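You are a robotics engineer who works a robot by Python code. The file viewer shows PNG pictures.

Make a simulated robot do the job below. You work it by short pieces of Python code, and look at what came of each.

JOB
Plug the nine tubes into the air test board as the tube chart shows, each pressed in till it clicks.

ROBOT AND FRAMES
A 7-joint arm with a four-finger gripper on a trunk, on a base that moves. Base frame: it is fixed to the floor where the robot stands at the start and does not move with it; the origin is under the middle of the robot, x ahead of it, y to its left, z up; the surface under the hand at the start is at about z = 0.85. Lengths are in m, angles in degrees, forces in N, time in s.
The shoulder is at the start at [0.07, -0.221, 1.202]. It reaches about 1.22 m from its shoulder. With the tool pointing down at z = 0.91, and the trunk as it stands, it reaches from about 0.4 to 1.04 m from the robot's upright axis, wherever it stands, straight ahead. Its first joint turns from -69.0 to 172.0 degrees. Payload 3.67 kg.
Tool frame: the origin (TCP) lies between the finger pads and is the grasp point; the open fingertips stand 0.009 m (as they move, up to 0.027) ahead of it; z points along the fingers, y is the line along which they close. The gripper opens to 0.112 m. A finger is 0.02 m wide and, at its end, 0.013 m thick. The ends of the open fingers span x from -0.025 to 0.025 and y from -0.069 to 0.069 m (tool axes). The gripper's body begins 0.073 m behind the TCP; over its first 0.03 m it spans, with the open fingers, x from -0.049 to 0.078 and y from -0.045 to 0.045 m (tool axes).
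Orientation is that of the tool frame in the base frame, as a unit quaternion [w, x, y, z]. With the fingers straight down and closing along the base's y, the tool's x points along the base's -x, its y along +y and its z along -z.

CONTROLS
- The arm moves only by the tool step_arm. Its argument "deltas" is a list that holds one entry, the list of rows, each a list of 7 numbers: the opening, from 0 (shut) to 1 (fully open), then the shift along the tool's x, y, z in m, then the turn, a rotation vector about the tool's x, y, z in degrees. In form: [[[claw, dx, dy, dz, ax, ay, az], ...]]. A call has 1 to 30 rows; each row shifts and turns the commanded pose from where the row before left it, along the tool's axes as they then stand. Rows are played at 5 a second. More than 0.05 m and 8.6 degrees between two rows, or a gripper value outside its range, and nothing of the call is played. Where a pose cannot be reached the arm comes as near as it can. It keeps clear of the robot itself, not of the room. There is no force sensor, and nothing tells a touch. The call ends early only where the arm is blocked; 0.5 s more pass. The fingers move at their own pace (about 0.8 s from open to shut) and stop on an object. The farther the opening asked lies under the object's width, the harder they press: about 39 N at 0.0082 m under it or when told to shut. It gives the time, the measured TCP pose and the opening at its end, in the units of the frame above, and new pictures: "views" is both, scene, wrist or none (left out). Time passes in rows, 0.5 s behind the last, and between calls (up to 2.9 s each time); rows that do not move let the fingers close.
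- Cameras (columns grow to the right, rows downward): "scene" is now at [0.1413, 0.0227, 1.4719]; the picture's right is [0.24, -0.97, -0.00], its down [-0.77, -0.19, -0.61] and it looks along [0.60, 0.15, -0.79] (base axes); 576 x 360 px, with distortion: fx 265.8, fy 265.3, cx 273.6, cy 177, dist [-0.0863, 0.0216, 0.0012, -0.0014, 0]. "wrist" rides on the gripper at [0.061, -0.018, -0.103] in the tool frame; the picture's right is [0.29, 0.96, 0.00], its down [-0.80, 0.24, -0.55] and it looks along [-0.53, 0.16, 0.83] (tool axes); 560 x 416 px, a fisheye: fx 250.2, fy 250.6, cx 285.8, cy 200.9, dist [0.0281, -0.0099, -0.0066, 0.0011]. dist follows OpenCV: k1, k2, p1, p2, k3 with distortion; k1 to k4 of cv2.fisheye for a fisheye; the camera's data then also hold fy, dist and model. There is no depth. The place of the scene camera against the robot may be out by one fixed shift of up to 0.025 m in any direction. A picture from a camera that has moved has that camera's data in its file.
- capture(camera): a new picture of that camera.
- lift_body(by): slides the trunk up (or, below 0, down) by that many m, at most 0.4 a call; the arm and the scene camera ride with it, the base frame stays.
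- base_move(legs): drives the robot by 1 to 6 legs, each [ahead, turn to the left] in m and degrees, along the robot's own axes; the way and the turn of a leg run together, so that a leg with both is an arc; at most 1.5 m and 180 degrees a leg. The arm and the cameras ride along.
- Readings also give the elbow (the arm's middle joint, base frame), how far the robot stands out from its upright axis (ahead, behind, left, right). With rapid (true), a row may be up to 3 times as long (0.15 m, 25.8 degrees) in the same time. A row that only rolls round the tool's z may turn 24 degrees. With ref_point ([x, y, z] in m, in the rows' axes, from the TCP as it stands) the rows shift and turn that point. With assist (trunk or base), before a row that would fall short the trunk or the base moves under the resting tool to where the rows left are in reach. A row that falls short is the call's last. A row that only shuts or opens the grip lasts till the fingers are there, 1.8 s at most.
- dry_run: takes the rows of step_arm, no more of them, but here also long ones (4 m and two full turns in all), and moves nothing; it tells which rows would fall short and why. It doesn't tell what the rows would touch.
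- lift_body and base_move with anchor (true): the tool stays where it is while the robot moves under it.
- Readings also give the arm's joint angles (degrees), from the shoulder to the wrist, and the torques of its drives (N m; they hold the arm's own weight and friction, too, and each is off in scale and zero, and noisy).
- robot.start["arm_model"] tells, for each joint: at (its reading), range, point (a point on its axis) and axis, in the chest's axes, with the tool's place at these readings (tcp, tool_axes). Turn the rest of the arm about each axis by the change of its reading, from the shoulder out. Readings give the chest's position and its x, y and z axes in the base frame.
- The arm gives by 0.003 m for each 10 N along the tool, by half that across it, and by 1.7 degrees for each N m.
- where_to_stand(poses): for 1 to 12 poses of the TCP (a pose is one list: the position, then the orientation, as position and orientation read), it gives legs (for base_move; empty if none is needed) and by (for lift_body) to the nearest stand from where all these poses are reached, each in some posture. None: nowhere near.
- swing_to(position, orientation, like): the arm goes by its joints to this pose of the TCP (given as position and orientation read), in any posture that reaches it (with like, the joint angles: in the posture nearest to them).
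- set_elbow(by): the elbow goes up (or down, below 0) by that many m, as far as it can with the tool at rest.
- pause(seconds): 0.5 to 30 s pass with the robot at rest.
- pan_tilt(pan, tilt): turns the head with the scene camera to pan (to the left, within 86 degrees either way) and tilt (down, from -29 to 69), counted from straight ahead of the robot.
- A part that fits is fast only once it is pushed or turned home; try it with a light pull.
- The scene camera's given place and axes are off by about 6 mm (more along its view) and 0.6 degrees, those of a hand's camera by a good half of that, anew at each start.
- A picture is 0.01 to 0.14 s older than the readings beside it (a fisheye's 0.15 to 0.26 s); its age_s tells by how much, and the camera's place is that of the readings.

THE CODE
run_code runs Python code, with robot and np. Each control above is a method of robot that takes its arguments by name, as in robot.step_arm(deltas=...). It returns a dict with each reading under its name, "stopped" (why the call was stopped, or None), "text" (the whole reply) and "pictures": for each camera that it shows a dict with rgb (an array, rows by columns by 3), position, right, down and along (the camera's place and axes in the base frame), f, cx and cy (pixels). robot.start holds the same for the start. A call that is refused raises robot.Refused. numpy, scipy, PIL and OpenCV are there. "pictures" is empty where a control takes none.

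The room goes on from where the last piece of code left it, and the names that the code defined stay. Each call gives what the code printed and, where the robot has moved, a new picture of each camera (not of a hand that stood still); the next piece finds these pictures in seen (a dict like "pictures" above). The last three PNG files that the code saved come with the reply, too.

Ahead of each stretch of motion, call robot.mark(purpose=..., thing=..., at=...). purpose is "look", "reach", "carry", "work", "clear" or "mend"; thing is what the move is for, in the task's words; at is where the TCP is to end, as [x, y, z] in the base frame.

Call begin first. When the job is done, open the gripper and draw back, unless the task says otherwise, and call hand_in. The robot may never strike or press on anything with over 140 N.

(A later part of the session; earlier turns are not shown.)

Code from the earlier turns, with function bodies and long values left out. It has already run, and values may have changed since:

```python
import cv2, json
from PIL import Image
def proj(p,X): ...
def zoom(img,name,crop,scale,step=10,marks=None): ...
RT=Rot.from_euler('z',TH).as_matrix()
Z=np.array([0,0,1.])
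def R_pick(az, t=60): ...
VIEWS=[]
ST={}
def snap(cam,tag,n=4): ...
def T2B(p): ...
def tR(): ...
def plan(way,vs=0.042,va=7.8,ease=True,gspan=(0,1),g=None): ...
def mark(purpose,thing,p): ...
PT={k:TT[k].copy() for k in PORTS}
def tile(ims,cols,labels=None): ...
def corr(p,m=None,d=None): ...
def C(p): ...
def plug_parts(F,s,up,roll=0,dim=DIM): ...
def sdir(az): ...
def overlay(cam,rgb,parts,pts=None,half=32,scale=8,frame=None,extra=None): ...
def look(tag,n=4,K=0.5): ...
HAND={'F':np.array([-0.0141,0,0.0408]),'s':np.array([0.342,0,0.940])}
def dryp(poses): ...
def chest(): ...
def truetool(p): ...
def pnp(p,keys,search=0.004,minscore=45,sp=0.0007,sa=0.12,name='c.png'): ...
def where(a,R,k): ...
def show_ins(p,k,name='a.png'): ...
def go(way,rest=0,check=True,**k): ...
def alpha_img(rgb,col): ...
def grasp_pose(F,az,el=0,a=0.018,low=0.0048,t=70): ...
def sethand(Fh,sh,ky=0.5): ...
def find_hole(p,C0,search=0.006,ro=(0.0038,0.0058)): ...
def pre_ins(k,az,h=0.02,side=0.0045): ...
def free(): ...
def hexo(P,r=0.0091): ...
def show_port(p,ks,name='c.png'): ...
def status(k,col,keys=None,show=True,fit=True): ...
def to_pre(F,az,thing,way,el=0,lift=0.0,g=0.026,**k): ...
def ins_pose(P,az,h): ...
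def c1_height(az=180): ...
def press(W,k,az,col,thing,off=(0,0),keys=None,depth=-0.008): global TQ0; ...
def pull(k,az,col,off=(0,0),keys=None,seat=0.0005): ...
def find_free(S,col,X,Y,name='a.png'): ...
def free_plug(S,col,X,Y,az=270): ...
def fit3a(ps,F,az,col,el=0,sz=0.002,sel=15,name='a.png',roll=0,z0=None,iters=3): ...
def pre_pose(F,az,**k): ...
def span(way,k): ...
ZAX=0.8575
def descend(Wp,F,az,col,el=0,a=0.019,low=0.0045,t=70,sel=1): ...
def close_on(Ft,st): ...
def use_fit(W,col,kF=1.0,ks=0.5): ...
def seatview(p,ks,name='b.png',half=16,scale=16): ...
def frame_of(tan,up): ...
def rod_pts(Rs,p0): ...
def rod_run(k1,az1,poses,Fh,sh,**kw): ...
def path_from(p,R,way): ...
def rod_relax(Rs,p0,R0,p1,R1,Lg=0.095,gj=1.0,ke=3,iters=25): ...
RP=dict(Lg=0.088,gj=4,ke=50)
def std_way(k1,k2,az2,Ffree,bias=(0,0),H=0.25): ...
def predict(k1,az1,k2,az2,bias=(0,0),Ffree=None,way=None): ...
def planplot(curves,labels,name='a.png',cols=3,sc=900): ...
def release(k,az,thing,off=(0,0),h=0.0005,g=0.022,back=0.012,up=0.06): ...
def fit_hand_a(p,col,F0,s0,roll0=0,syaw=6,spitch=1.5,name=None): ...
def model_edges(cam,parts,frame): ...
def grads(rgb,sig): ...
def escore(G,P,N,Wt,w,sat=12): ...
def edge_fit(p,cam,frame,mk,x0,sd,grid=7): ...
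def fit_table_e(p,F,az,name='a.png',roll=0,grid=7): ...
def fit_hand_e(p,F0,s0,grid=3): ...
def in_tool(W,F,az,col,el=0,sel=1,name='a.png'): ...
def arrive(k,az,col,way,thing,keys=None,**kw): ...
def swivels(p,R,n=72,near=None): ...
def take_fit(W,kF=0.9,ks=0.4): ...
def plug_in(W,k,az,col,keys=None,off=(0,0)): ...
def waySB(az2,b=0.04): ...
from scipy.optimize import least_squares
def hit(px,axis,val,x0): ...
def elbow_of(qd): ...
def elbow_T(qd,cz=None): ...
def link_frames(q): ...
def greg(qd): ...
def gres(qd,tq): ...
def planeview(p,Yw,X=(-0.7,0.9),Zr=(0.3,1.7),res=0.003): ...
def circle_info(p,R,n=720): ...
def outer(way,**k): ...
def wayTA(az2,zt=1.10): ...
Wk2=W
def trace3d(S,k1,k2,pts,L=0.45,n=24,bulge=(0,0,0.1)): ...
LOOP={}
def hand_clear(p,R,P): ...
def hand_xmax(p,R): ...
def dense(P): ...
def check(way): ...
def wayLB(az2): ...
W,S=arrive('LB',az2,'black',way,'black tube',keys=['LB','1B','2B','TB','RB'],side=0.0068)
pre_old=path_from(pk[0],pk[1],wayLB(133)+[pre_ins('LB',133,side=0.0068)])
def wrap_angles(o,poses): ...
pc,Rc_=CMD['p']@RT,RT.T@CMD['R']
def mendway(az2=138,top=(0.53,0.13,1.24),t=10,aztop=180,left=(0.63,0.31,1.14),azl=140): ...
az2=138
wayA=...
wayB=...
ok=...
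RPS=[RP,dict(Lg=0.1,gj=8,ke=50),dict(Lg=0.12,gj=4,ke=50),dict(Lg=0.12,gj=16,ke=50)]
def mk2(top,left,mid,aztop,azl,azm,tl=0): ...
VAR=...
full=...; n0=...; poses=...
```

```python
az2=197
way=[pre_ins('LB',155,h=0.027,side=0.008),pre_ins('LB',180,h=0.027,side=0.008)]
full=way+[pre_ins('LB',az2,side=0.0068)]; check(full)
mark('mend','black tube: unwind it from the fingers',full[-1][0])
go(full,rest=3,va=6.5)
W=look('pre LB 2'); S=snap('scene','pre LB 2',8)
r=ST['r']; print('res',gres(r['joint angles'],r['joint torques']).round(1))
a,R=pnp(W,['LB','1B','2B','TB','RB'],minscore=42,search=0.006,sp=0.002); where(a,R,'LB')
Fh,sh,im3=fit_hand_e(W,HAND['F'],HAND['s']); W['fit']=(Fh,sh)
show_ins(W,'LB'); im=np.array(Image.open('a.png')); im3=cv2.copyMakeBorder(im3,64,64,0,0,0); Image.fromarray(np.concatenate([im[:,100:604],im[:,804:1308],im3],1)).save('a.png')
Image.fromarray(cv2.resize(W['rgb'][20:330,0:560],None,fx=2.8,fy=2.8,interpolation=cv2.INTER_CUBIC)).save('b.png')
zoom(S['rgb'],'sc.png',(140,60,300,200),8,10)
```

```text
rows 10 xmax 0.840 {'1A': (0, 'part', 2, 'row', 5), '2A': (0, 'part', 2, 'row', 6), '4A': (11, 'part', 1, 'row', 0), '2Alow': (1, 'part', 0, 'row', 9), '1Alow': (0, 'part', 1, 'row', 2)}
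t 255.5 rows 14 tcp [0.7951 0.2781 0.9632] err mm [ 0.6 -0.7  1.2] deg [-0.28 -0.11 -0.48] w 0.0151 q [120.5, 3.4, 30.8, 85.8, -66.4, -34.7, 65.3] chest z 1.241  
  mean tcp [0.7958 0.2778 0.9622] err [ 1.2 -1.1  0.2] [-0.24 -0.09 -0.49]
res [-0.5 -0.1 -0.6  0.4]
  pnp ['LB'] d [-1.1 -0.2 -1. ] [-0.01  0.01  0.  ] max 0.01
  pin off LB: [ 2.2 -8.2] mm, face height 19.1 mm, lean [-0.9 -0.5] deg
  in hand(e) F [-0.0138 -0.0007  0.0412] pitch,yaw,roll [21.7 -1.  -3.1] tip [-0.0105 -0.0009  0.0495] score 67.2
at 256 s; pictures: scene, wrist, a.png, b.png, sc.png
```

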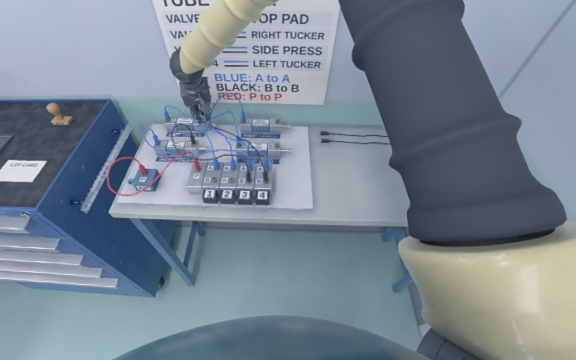

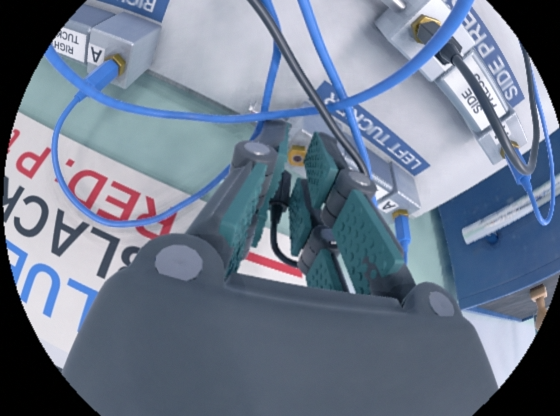

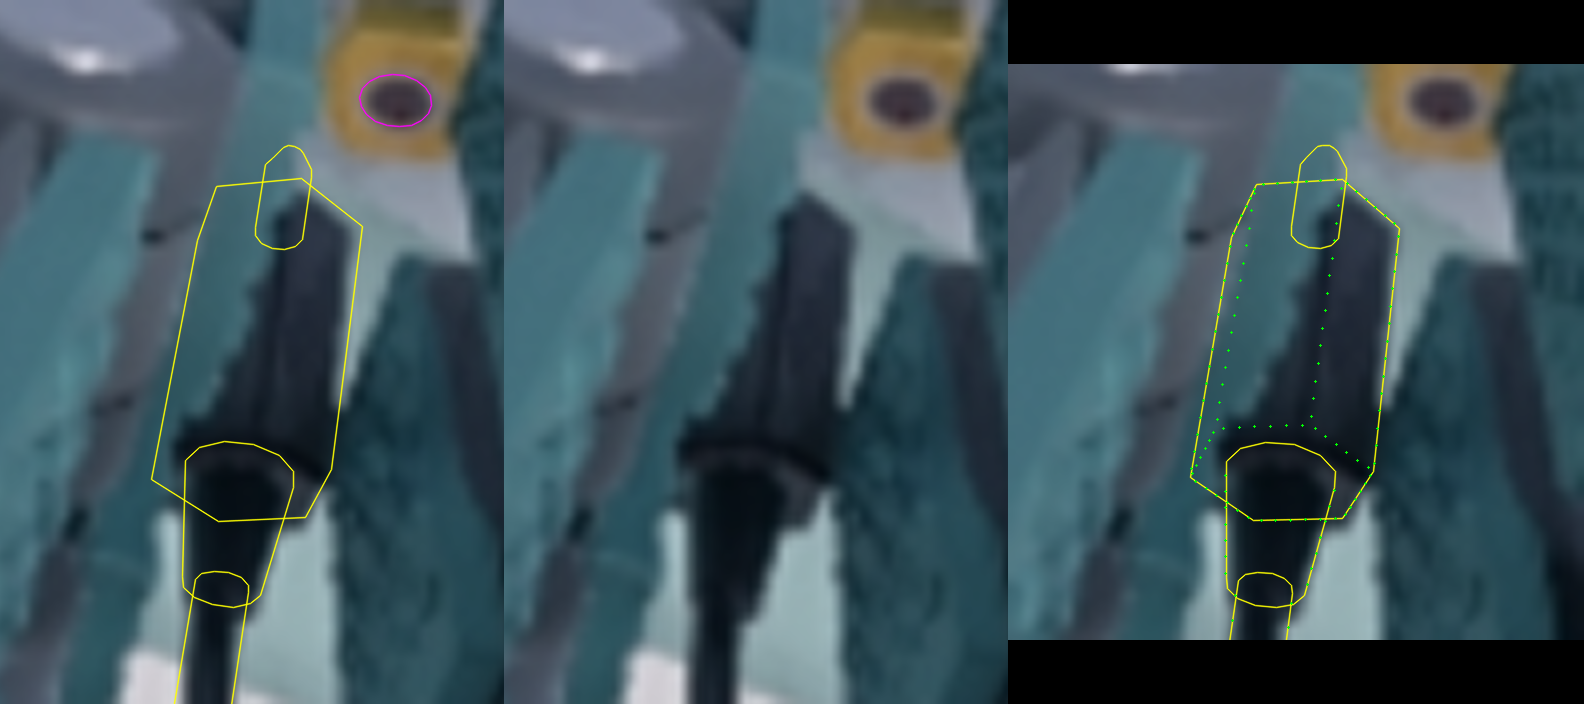

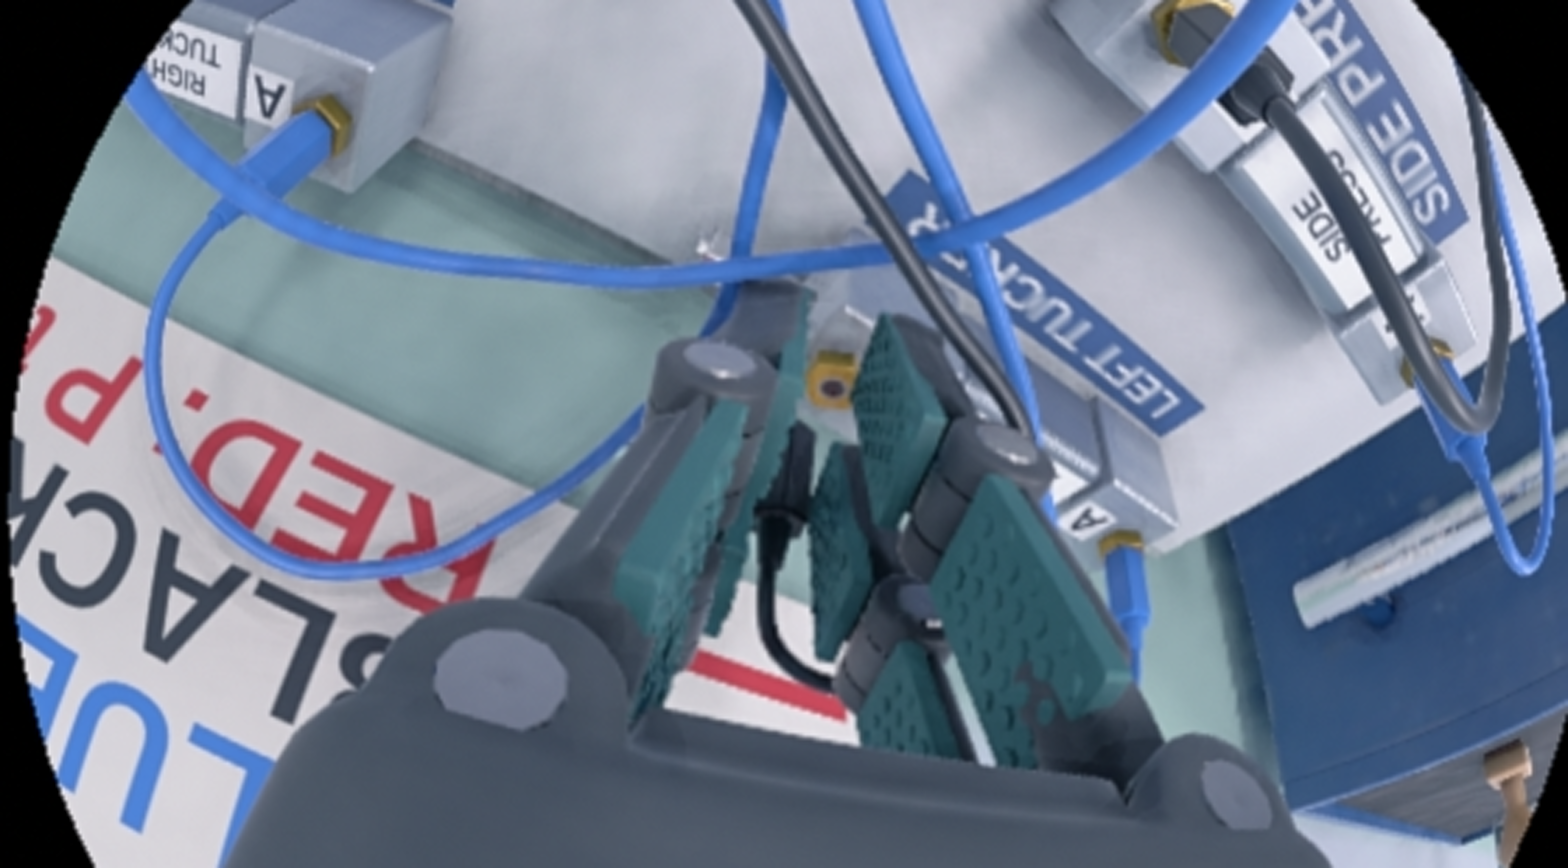

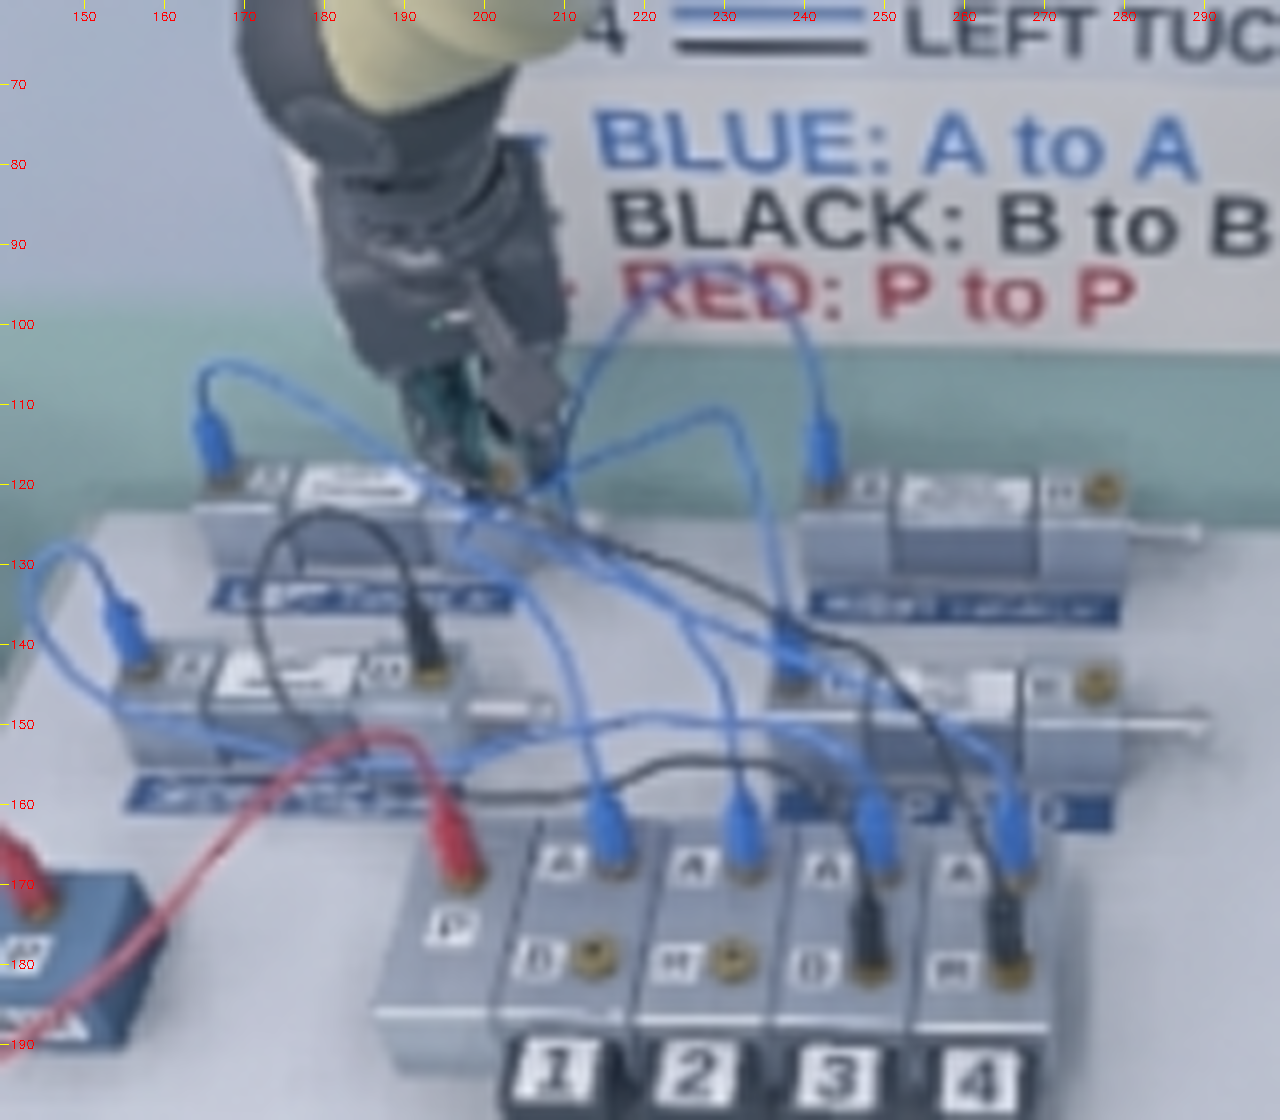

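```python
seatview(W,['RA','SB','LA','SA'],half=26,scale=8)
dm=np.array([v['d'][:3]@RT for v in VIEWS if v['cam']=='wrist' and len(v.get('obs',{}))>=3])*1e3
print(dm.round(1),dm.mean(0),dm.std(0))
```

```text
[[-1.1  3.7 -0.1]
 [-0.1 -0.1  0.3]
 [ 0.3  0.3 -0.7]
 [-0.6  0.1  0.2]
 [ 0.8 -0.1 -0.4]
 [-1.   0.1  1.2]
 [-0.9 -0.2  0.5]
 [-0.7  0.3 -0.8]
 [-1.7  1.6 -0.2]
 [-0.4  0.4  0. ]
 [-1.8  0.1  0.4]
 [-1.4  0.4 -0.1]
 [-2.9 -0.2  0.7]
 [-1.  -1.3  1.1]
 [-0.8  0.8  0. ]
 [-1.8  0.1  0.3]] [-0.9562191   0.37753982  0.15020511] [0.86602466 1.02784362 0.54011351]
at 256 s; pictures: b.png
```

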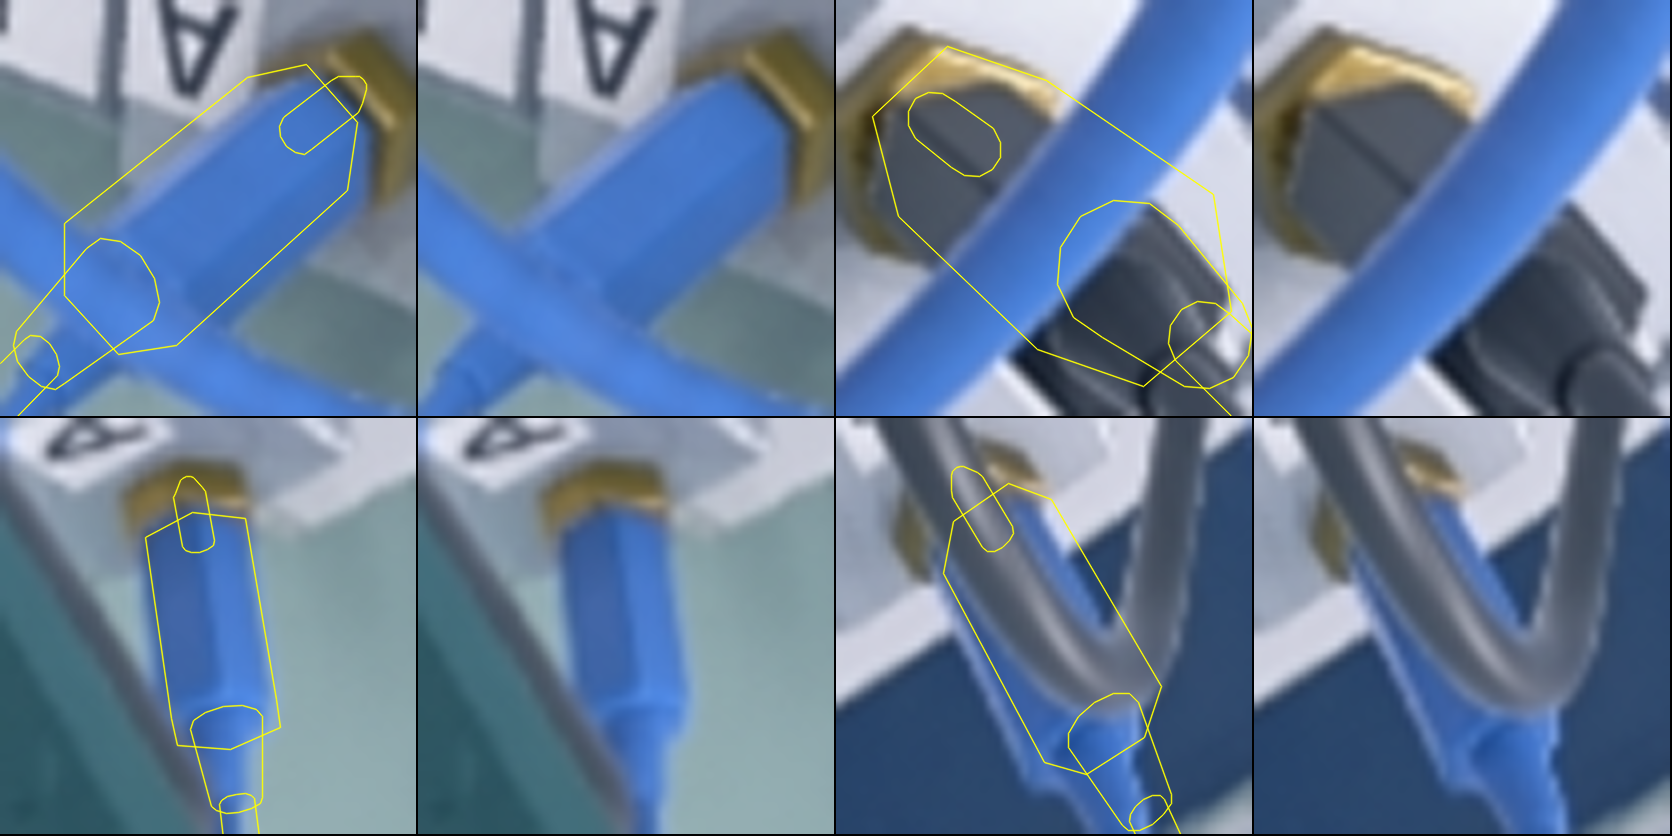

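```python
AZP={'RA':184,'LA':168,'SA':201,'SB':152,'TA':263,'LB':197,'P':180,'1A':180,'2A':180,'3A':180,'4A':180,'3B':180,'4B':180,'2B':180,'1B':180}
def plug_obs(p,k,grid=4):
    cam=C(p); v=PT[k]-cam['position']@RT; v/=np.linalg.norm(v); e1=np.cross(v,Z); e1/=np.linalg.norm(e1); e2=np.cross(v,e1)
    mk=lambda x:plug_parts(PT[k]+x[0]*e1+x[1]*e2,np.array([x[3],x[4],-1.0]),sdir(AZP[k]),x[2])
    x,s=edge_fit(p,cam,RT,mk,np.zeros(5),np.radians([8,2,2]),grid)
    uv=proj(cam,T2B(PT[k]+x[0]*e1+x[1]*e2))[0]
    print('   ',k,'shift mm',(x[:2]*1e3).round(1),'roll,tilt',np.degrees(x[2:]).round(1),'score',round(s,1))
    return uv,s,overlay(cam,p['rgb'],mk(x),None,26,8)
def pnp2(p,holes,plugs,sp=(0.0015,0.0015,0.0009),mu=(-0.001,0.0002,0.0002),name='b.png',su=0.5):
    o={k:(p['obs'][k],0.15) for k in holes}; ims=[]
    for k in plugs:
        uv,s,im=plug_obs(p,k); o[k]=(uv,su); ims.append(im)
    ks=list(o); X=np.array([PT[k] for k in ks])@RT.T; U=np.array([o[k][0] for k in ks]); sg=np.array([o[k][1] for k in ks])[:,None]
    f=lambda d:np.r_[((proj(corr(p,None,d),X)-U)/sg).ravel(),(d[:3]@RT-mu)/sp,d[3:]/np.radians(0.12)]
    s=least_squares(f,p['d'],loss='cauchy',f_scale=2,x_scale=1e-3); p['d']=s.x
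    print('  pnp2 d',(s.x[:3]@RT*1e3).round(1),np.degrees(s.x[3:]@RT).round(2),'res px',dict(zip(ks,(s.fun[:-6].reshape(-1,2)*sg).round(1).tolist())))
    if ims and name: Image.fromarray(tile(ims,4)).save(name)
    return truetool(p)
a,R=pnp2(W,['LB'],['RA','SB','LA']); where(a,R,'LB')
seatview(W,['RA','SB','LA','SA'],name='c.png',half=26,scale=8)
```

```text
RA shift mm [-1.3  0.3] roll,tilt [ 1.7 -1.3 -0.5] score 34.8
    SB shift mm [ 1.8 -0.5] roll,tilt [-3.  -1.4 -3.5] score 58.8
    LA shift mm [0.6 1. ] roll,tilt [ 4.9 -1.   1. ] score 45.7
  pnp2 d [-2.4 -1.1  0.1] [ 0.08 -0.04  0.03] res px {'LB': [0.0, 0.1], 'RA': [0.2, -0.3], 'SB': [-0.4, -1.5], 'LA': [-0.1, 0.4]}
  pin off LB: [ 1.  -8.9] mm, face height 20.5 mm, lean [-0.8 -0.4] deg
at 256 s; pictures: b.png, c.png
```

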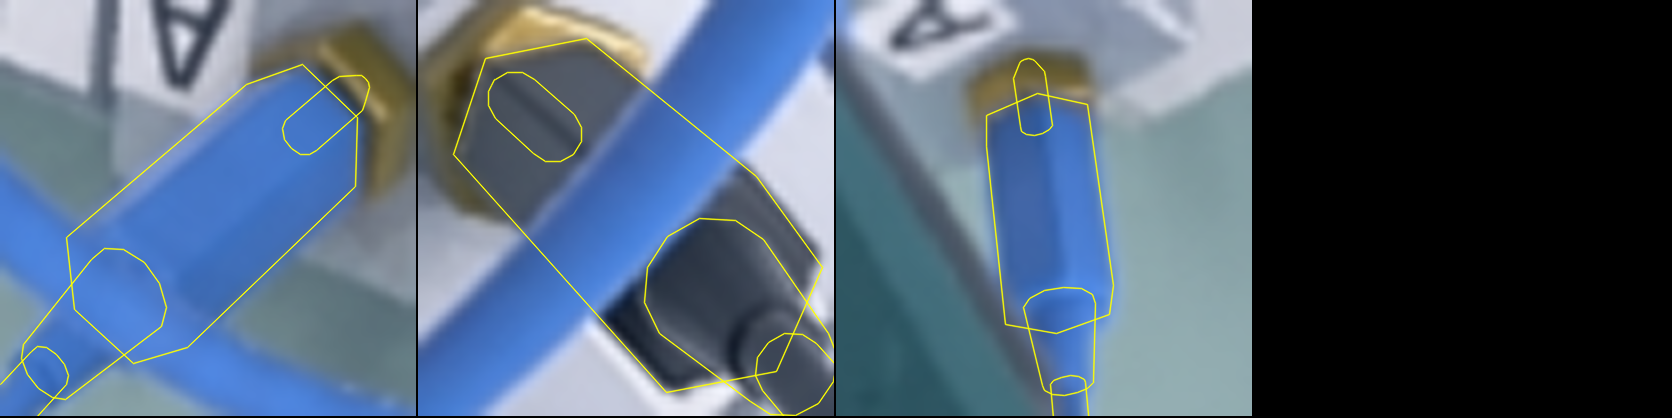

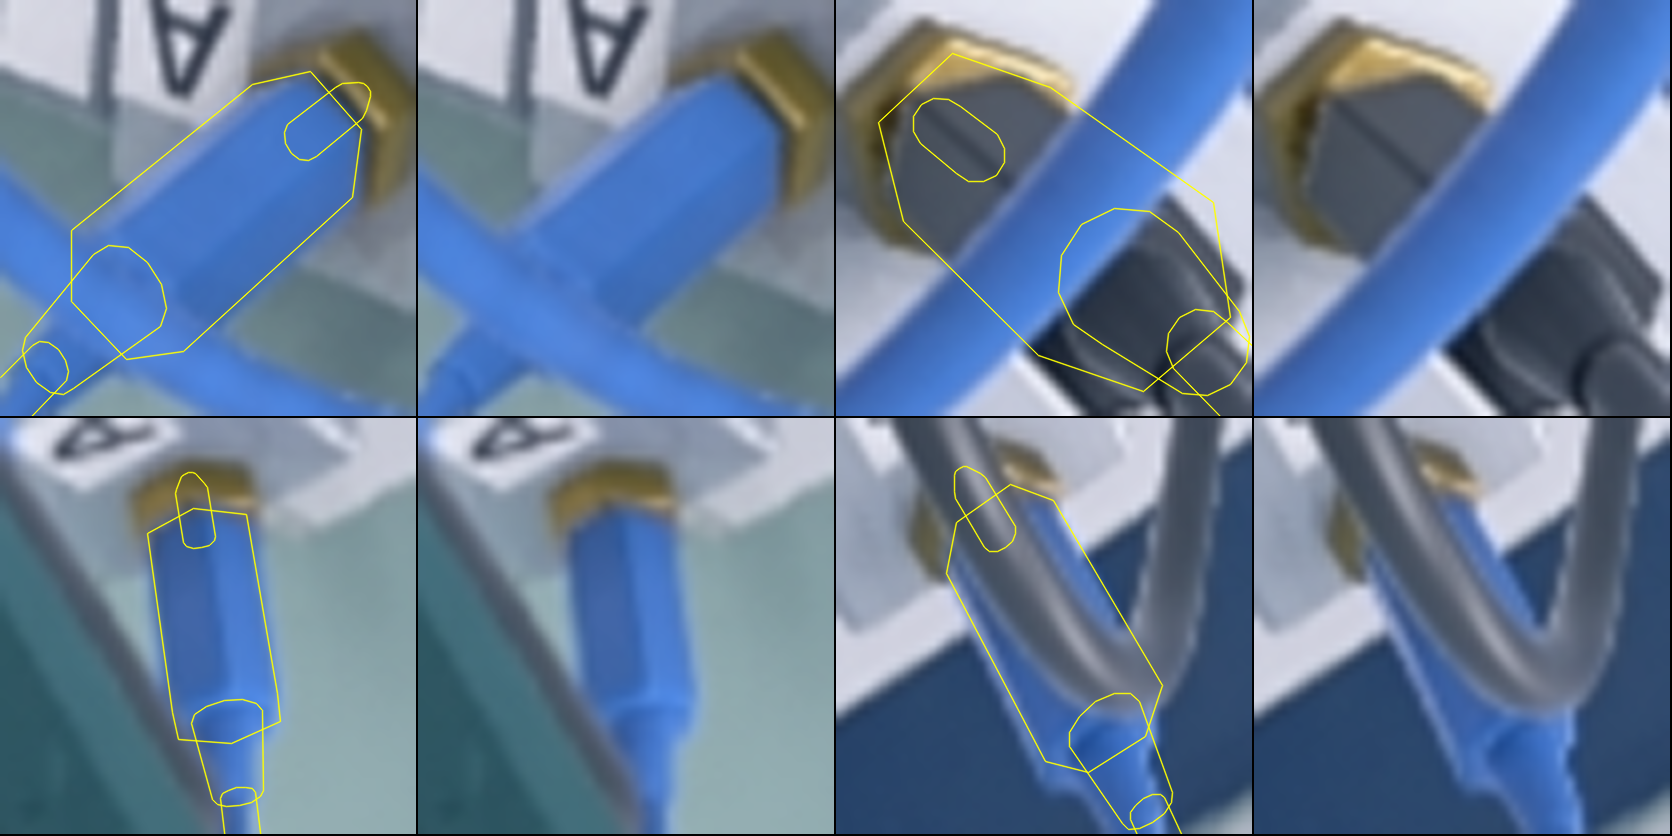

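```python
take_fit(W); HAND['F']=HAND['F']+np.array([-0.0003,0,-0.0002])
d=plug_in(W,'LB',az2,'black',keys=['1B'])
S=snap('scene','LB in'); zoom(S['rgb'],'sc.png',(140,60,300,200),8,10)
```

```text
t 257.8 rows 11 tcp [0.7926 0.2859 0.9412] err mm [0.4 0.4 7.5] deg [ 0.6  -0.77  0.01] w 0.0151 q [119.1, 2.0, 29.7, 85.1, -67.1, -31.9, 66.5] chest z 1.2404  
  mean tcp [0.7935 0.2869 0.9406] err [1.4 1.3 6.9] [ 0.54 -0.71  0.01]
  no ports seen
  >> face off LB: [ 1.9  1.7 -0.7] mm  force 14.2
t 258.9 rows 5 tcp [0.7955 0.2861 0.9427] err mm [ 3.3  0.5 -2.8] deg [0.11 0.43 0.17] w 0.0151 q [118.8, 2.7, 30.7, 84.5, -65.6, -33.5, 64.4] chest z 1.241  
  mean tcp [0.795  0.2857 0.9419] err [ 2.9  0.2 -3.6] [0.12 0.5  0.16]
  no ports seen
  >> face off LB: [2.6 0.3 0. ] mm  force -6.1
at 259 s; pictures: scene, wrist, a.png, b.png, sc.png
```

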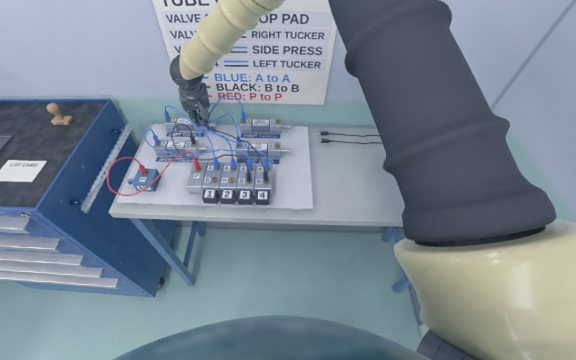

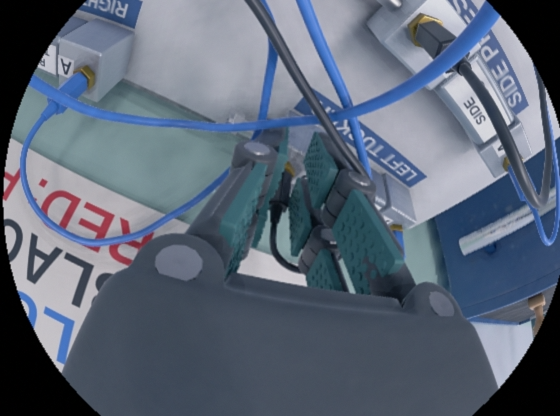

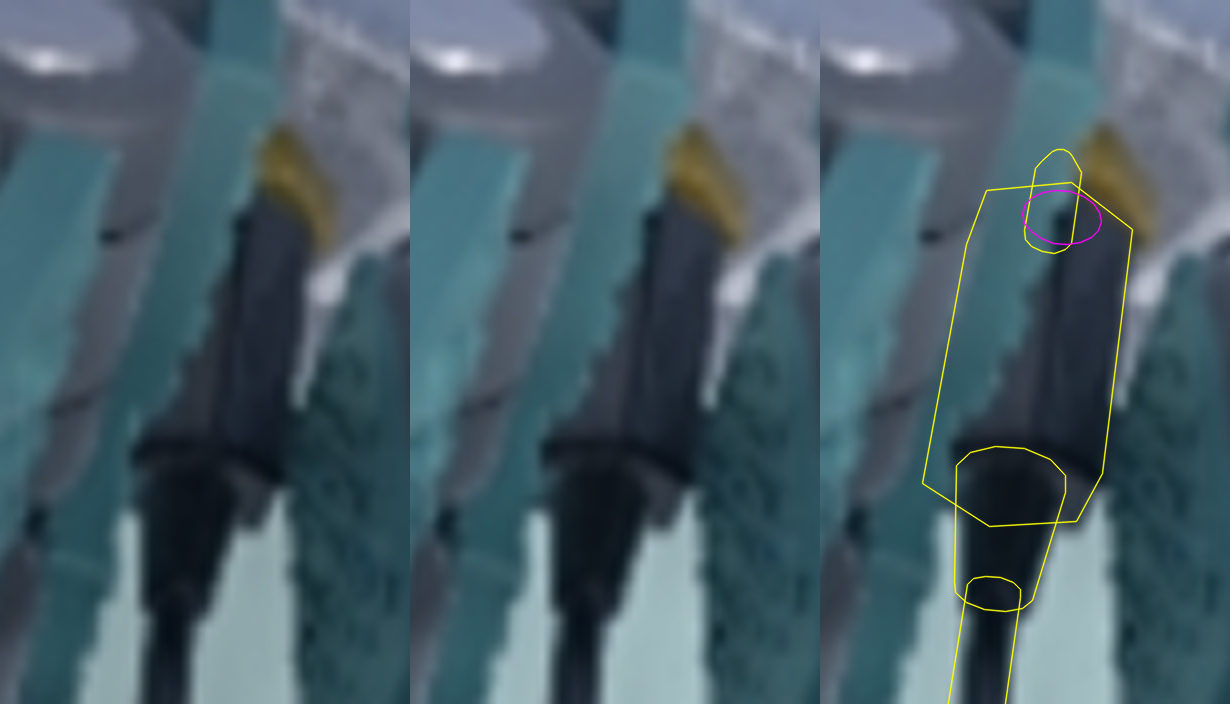

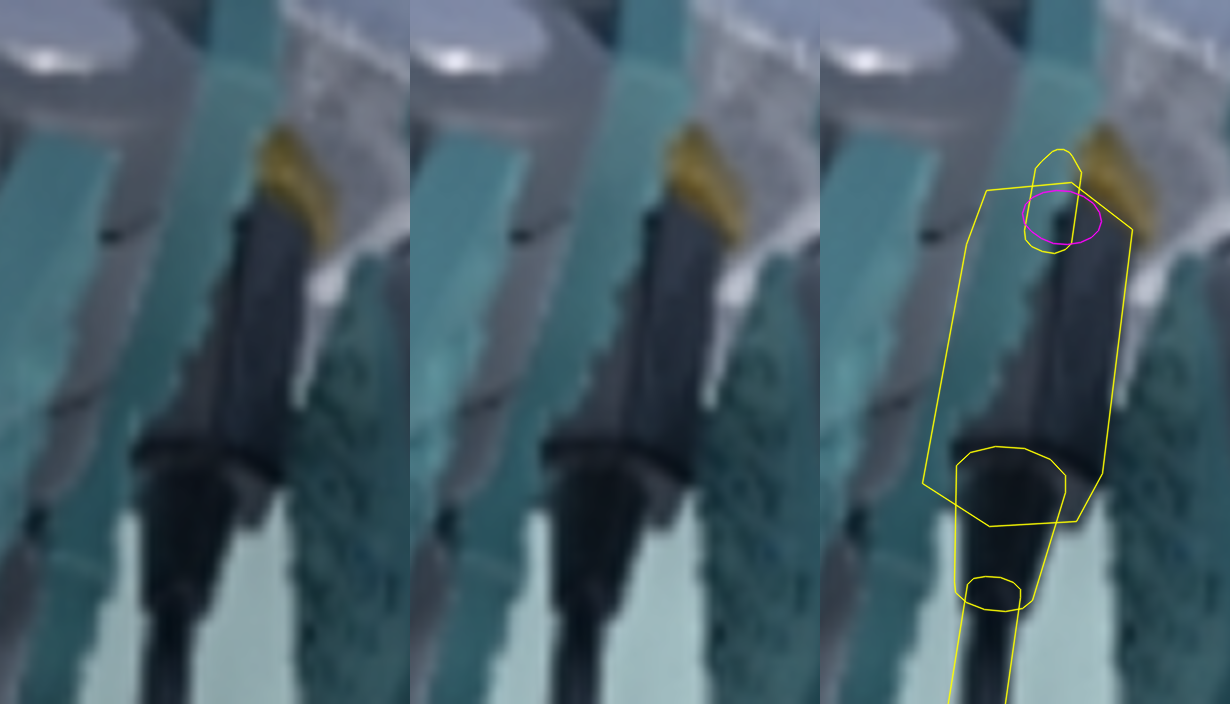

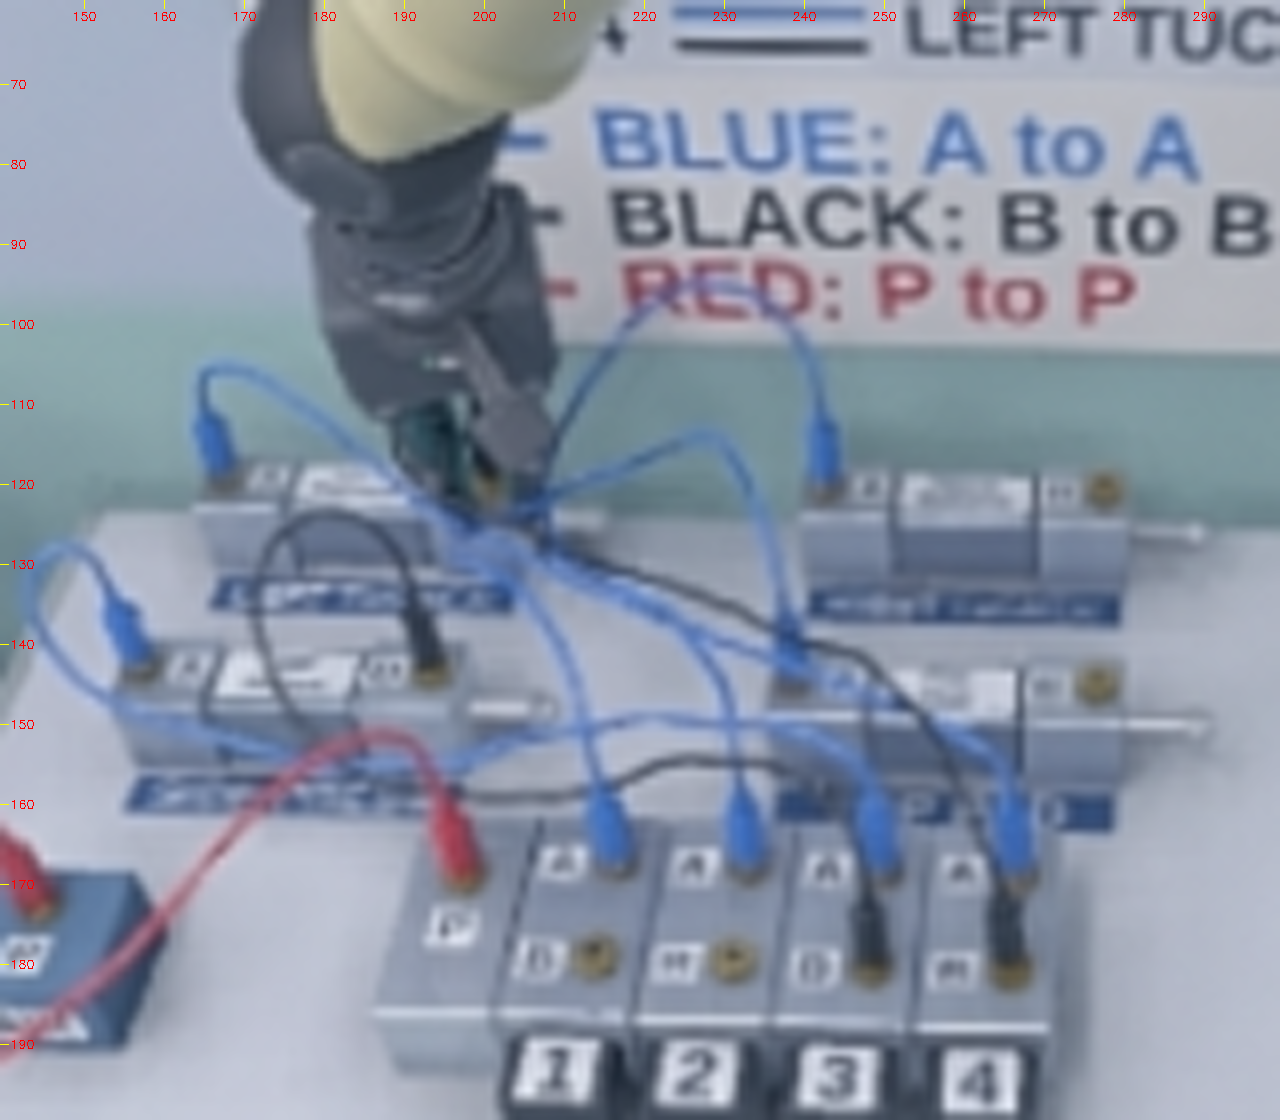

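```python
F=np.array([0.778,-0.130,ZAX]); az=90
a_,R_=ins_pose(PT['LB'],az2,0.0005); w0t=(a_-0.095*R_[:,2],R_)
mid=[(np.array([0.73,0.215,1.115]),R_pick(186,-12)),(np.array([0.705,0.01,1.11]),R_pick(145,17)),(np.array([0.735,-0.12,1.025]),R_pick(110,42)),(np.array([0.768,-0.175,0.955]),R_pick(94,61))]
LO=LOOP; LOOP={}
full=[w0t]+mid+[pre_pose(F,az,t=70,a=0.0185)]; check(full); c,Rc=chest(); o=outer(full); print(o[:,0].min(),dryp(plan(full)))
assert o[:,0].min()>-0.665 and max(hand_xmax(p@RT,RT.T@R) for g,p,R in plan(full))<0.85
w0=release('LB',az2,'black tube',h=0.0005,back=0.0,up=0.095)
W,S=to_pre(F,az,'black tube',[w0]+mid,t=70,a=0.0185,low=0.0048)
print('elbow',elbow_T(ST['r']['joint angles']).round(3))
F,az,im=fit_table_e(W,F,az)
Image.fromarray(cv2.resize(W['rgb'][0:210,130:450],None,fx=4.5,fy=4.5,interpolation=cv2.INTER_CUBIC)).save('b.png')
zoom(S['rgb'],'sc.png',(100,70,460,250),4,20)
```

```text
rows 23 xmax 0.841 {}
-0.6055332630458874 every row is in reach
t 259.7 rows 1 tcp [0.7954 0.2858 0.9425] err mm [3.3 0.2 0.3] deg [ 0.09 -0.02  0.03] w 0.0218 q [118.9, 2.4, 30.2, 84.7, -66.0, -33.0, 65.0] chest z 1.2411  
t 265.2 rows 25 tcp [ 0.7772 -0.1909  0.9112] err mm [ 1.2  2.6 -0.5] deg [-0.17  0.06  0.08] w 0.0252 q [104.9, 68.2, 39.6, 87.4, 9.3, -53.4, 59.6] chest z 1.238  
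  mean tcp [ 0.7772 -0.1913  0.9109] err [ 1.2  2.2 -0.8] [-0.14  0.04  0.  ]
elbow [ 0.424 -0.572  1.269]
  plug(e) [ 0.7803 -0.1284] az,roll [90.9  2.1] score 84.1
at 265 s; pictures: scene, wrist, a.png, b.png, sc.png
```

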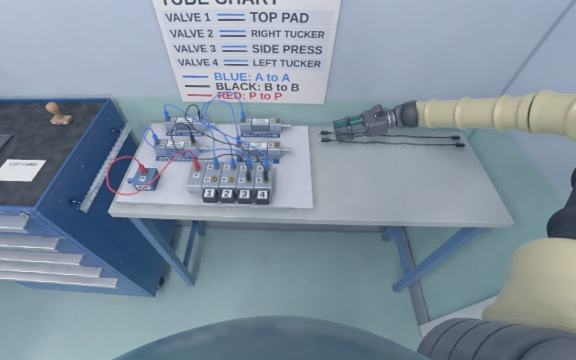

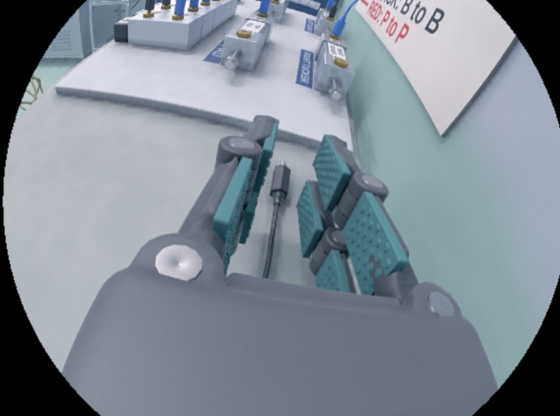

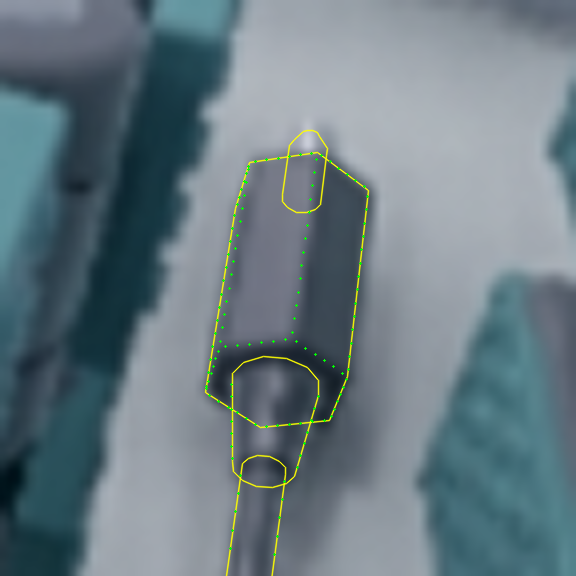

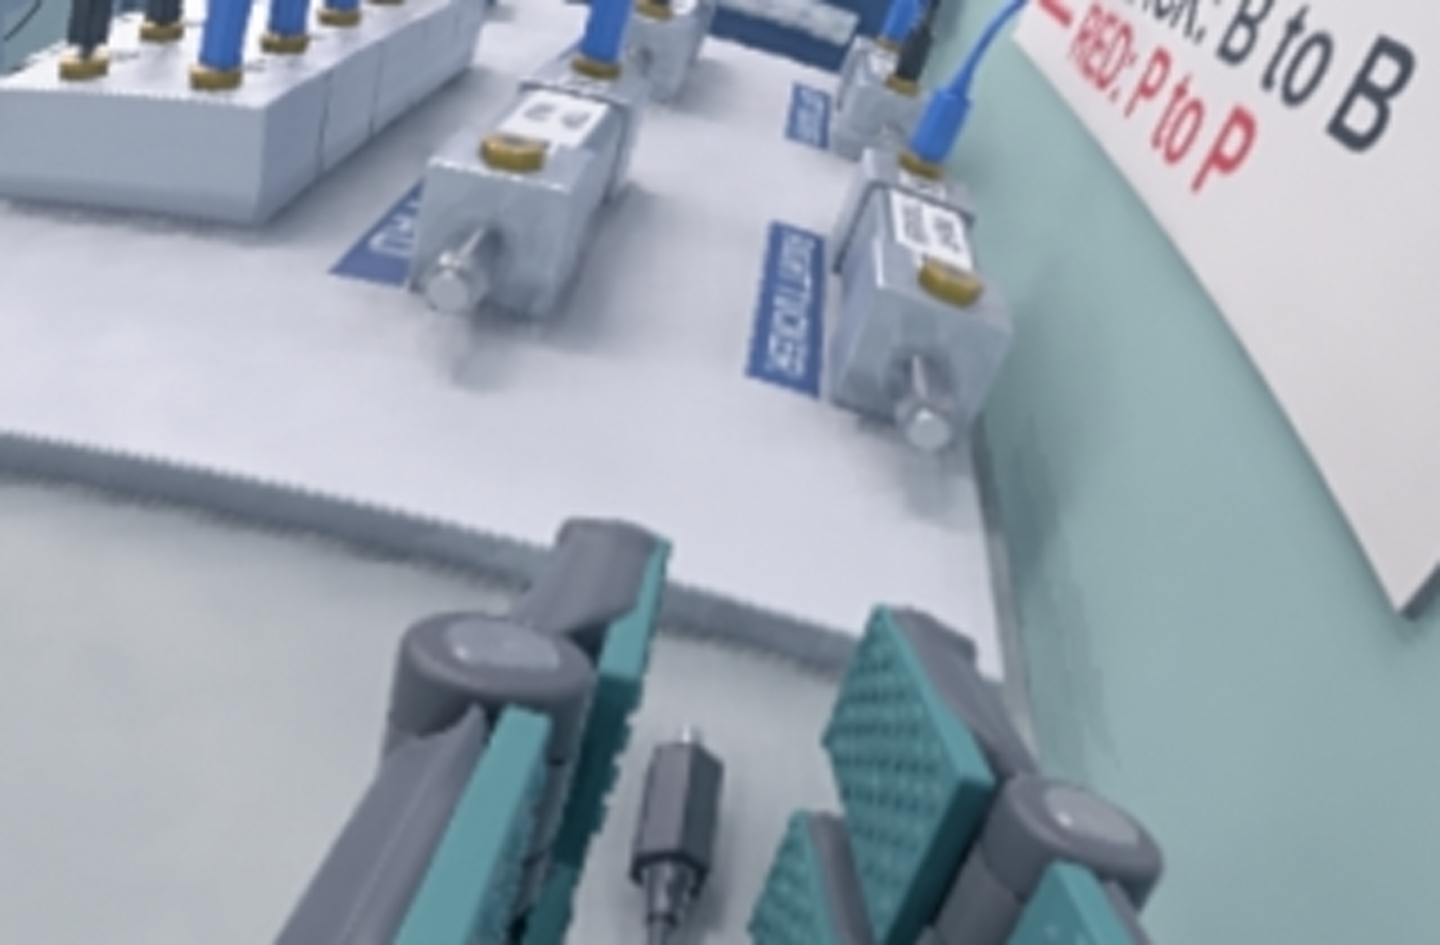

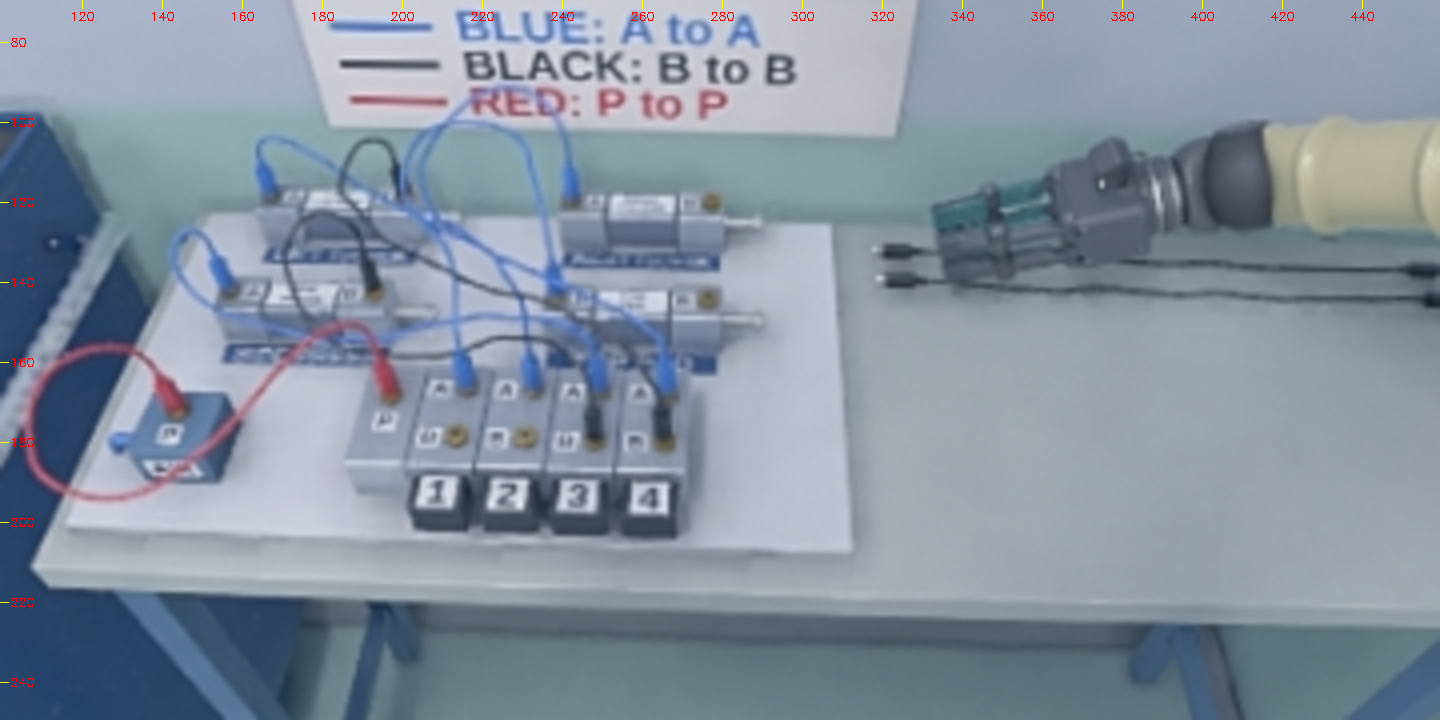

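```python
Wk3=W
Wg,Ft,st=descend(W,F,az,'black',a=0.0185,low=0.0049,t=70)
ims=[]
for v in (Wk2,Wk3,Wg):
    uv=proj(C(v),T2B(0.5*(PT['4B']+PT['4A'])))[0].round().astype(int); pad=cv2.copyMakeBorder(v['rgb'],60,60,60,60,0)
    ims.append(cv2.resize(pad[uv[1]+60-20:uv[1]+60+14,uv[0]+60-30:uv[0]+60+34],None,fx=14,fy=14,interpolation=cv2.INTER_CUBIC))
Image.fromarray(tile(ims,2)).save('b.png')
```

```text
t 266.7 rows 6 tcp [ 0.7801 -0.1674  0.885 ] err mm [-0.6 -3.7 -0.3] deg [0.31 0.22 0.13] w 0.0221 q [100.7, 64.8, 41.1, 85.6, 12.5, -53.0, 56.4] chest z 1.238  
  mean tcp [ 0.7807 -0.1664  0.8853] err [-0.1 -2.6 -0. ] [0.19 0.23 0.14]
  plug(e) [ 0.7798 -0.1292] az,roll [89.4  0.5] score 77.0
  F in tool [-0.0139 -0.0002  0.0434] s [0.339 0.027 0.94 ] C0 z 0.8526
at 267 s; pictures: scene, wrist, g.png, b.png
```

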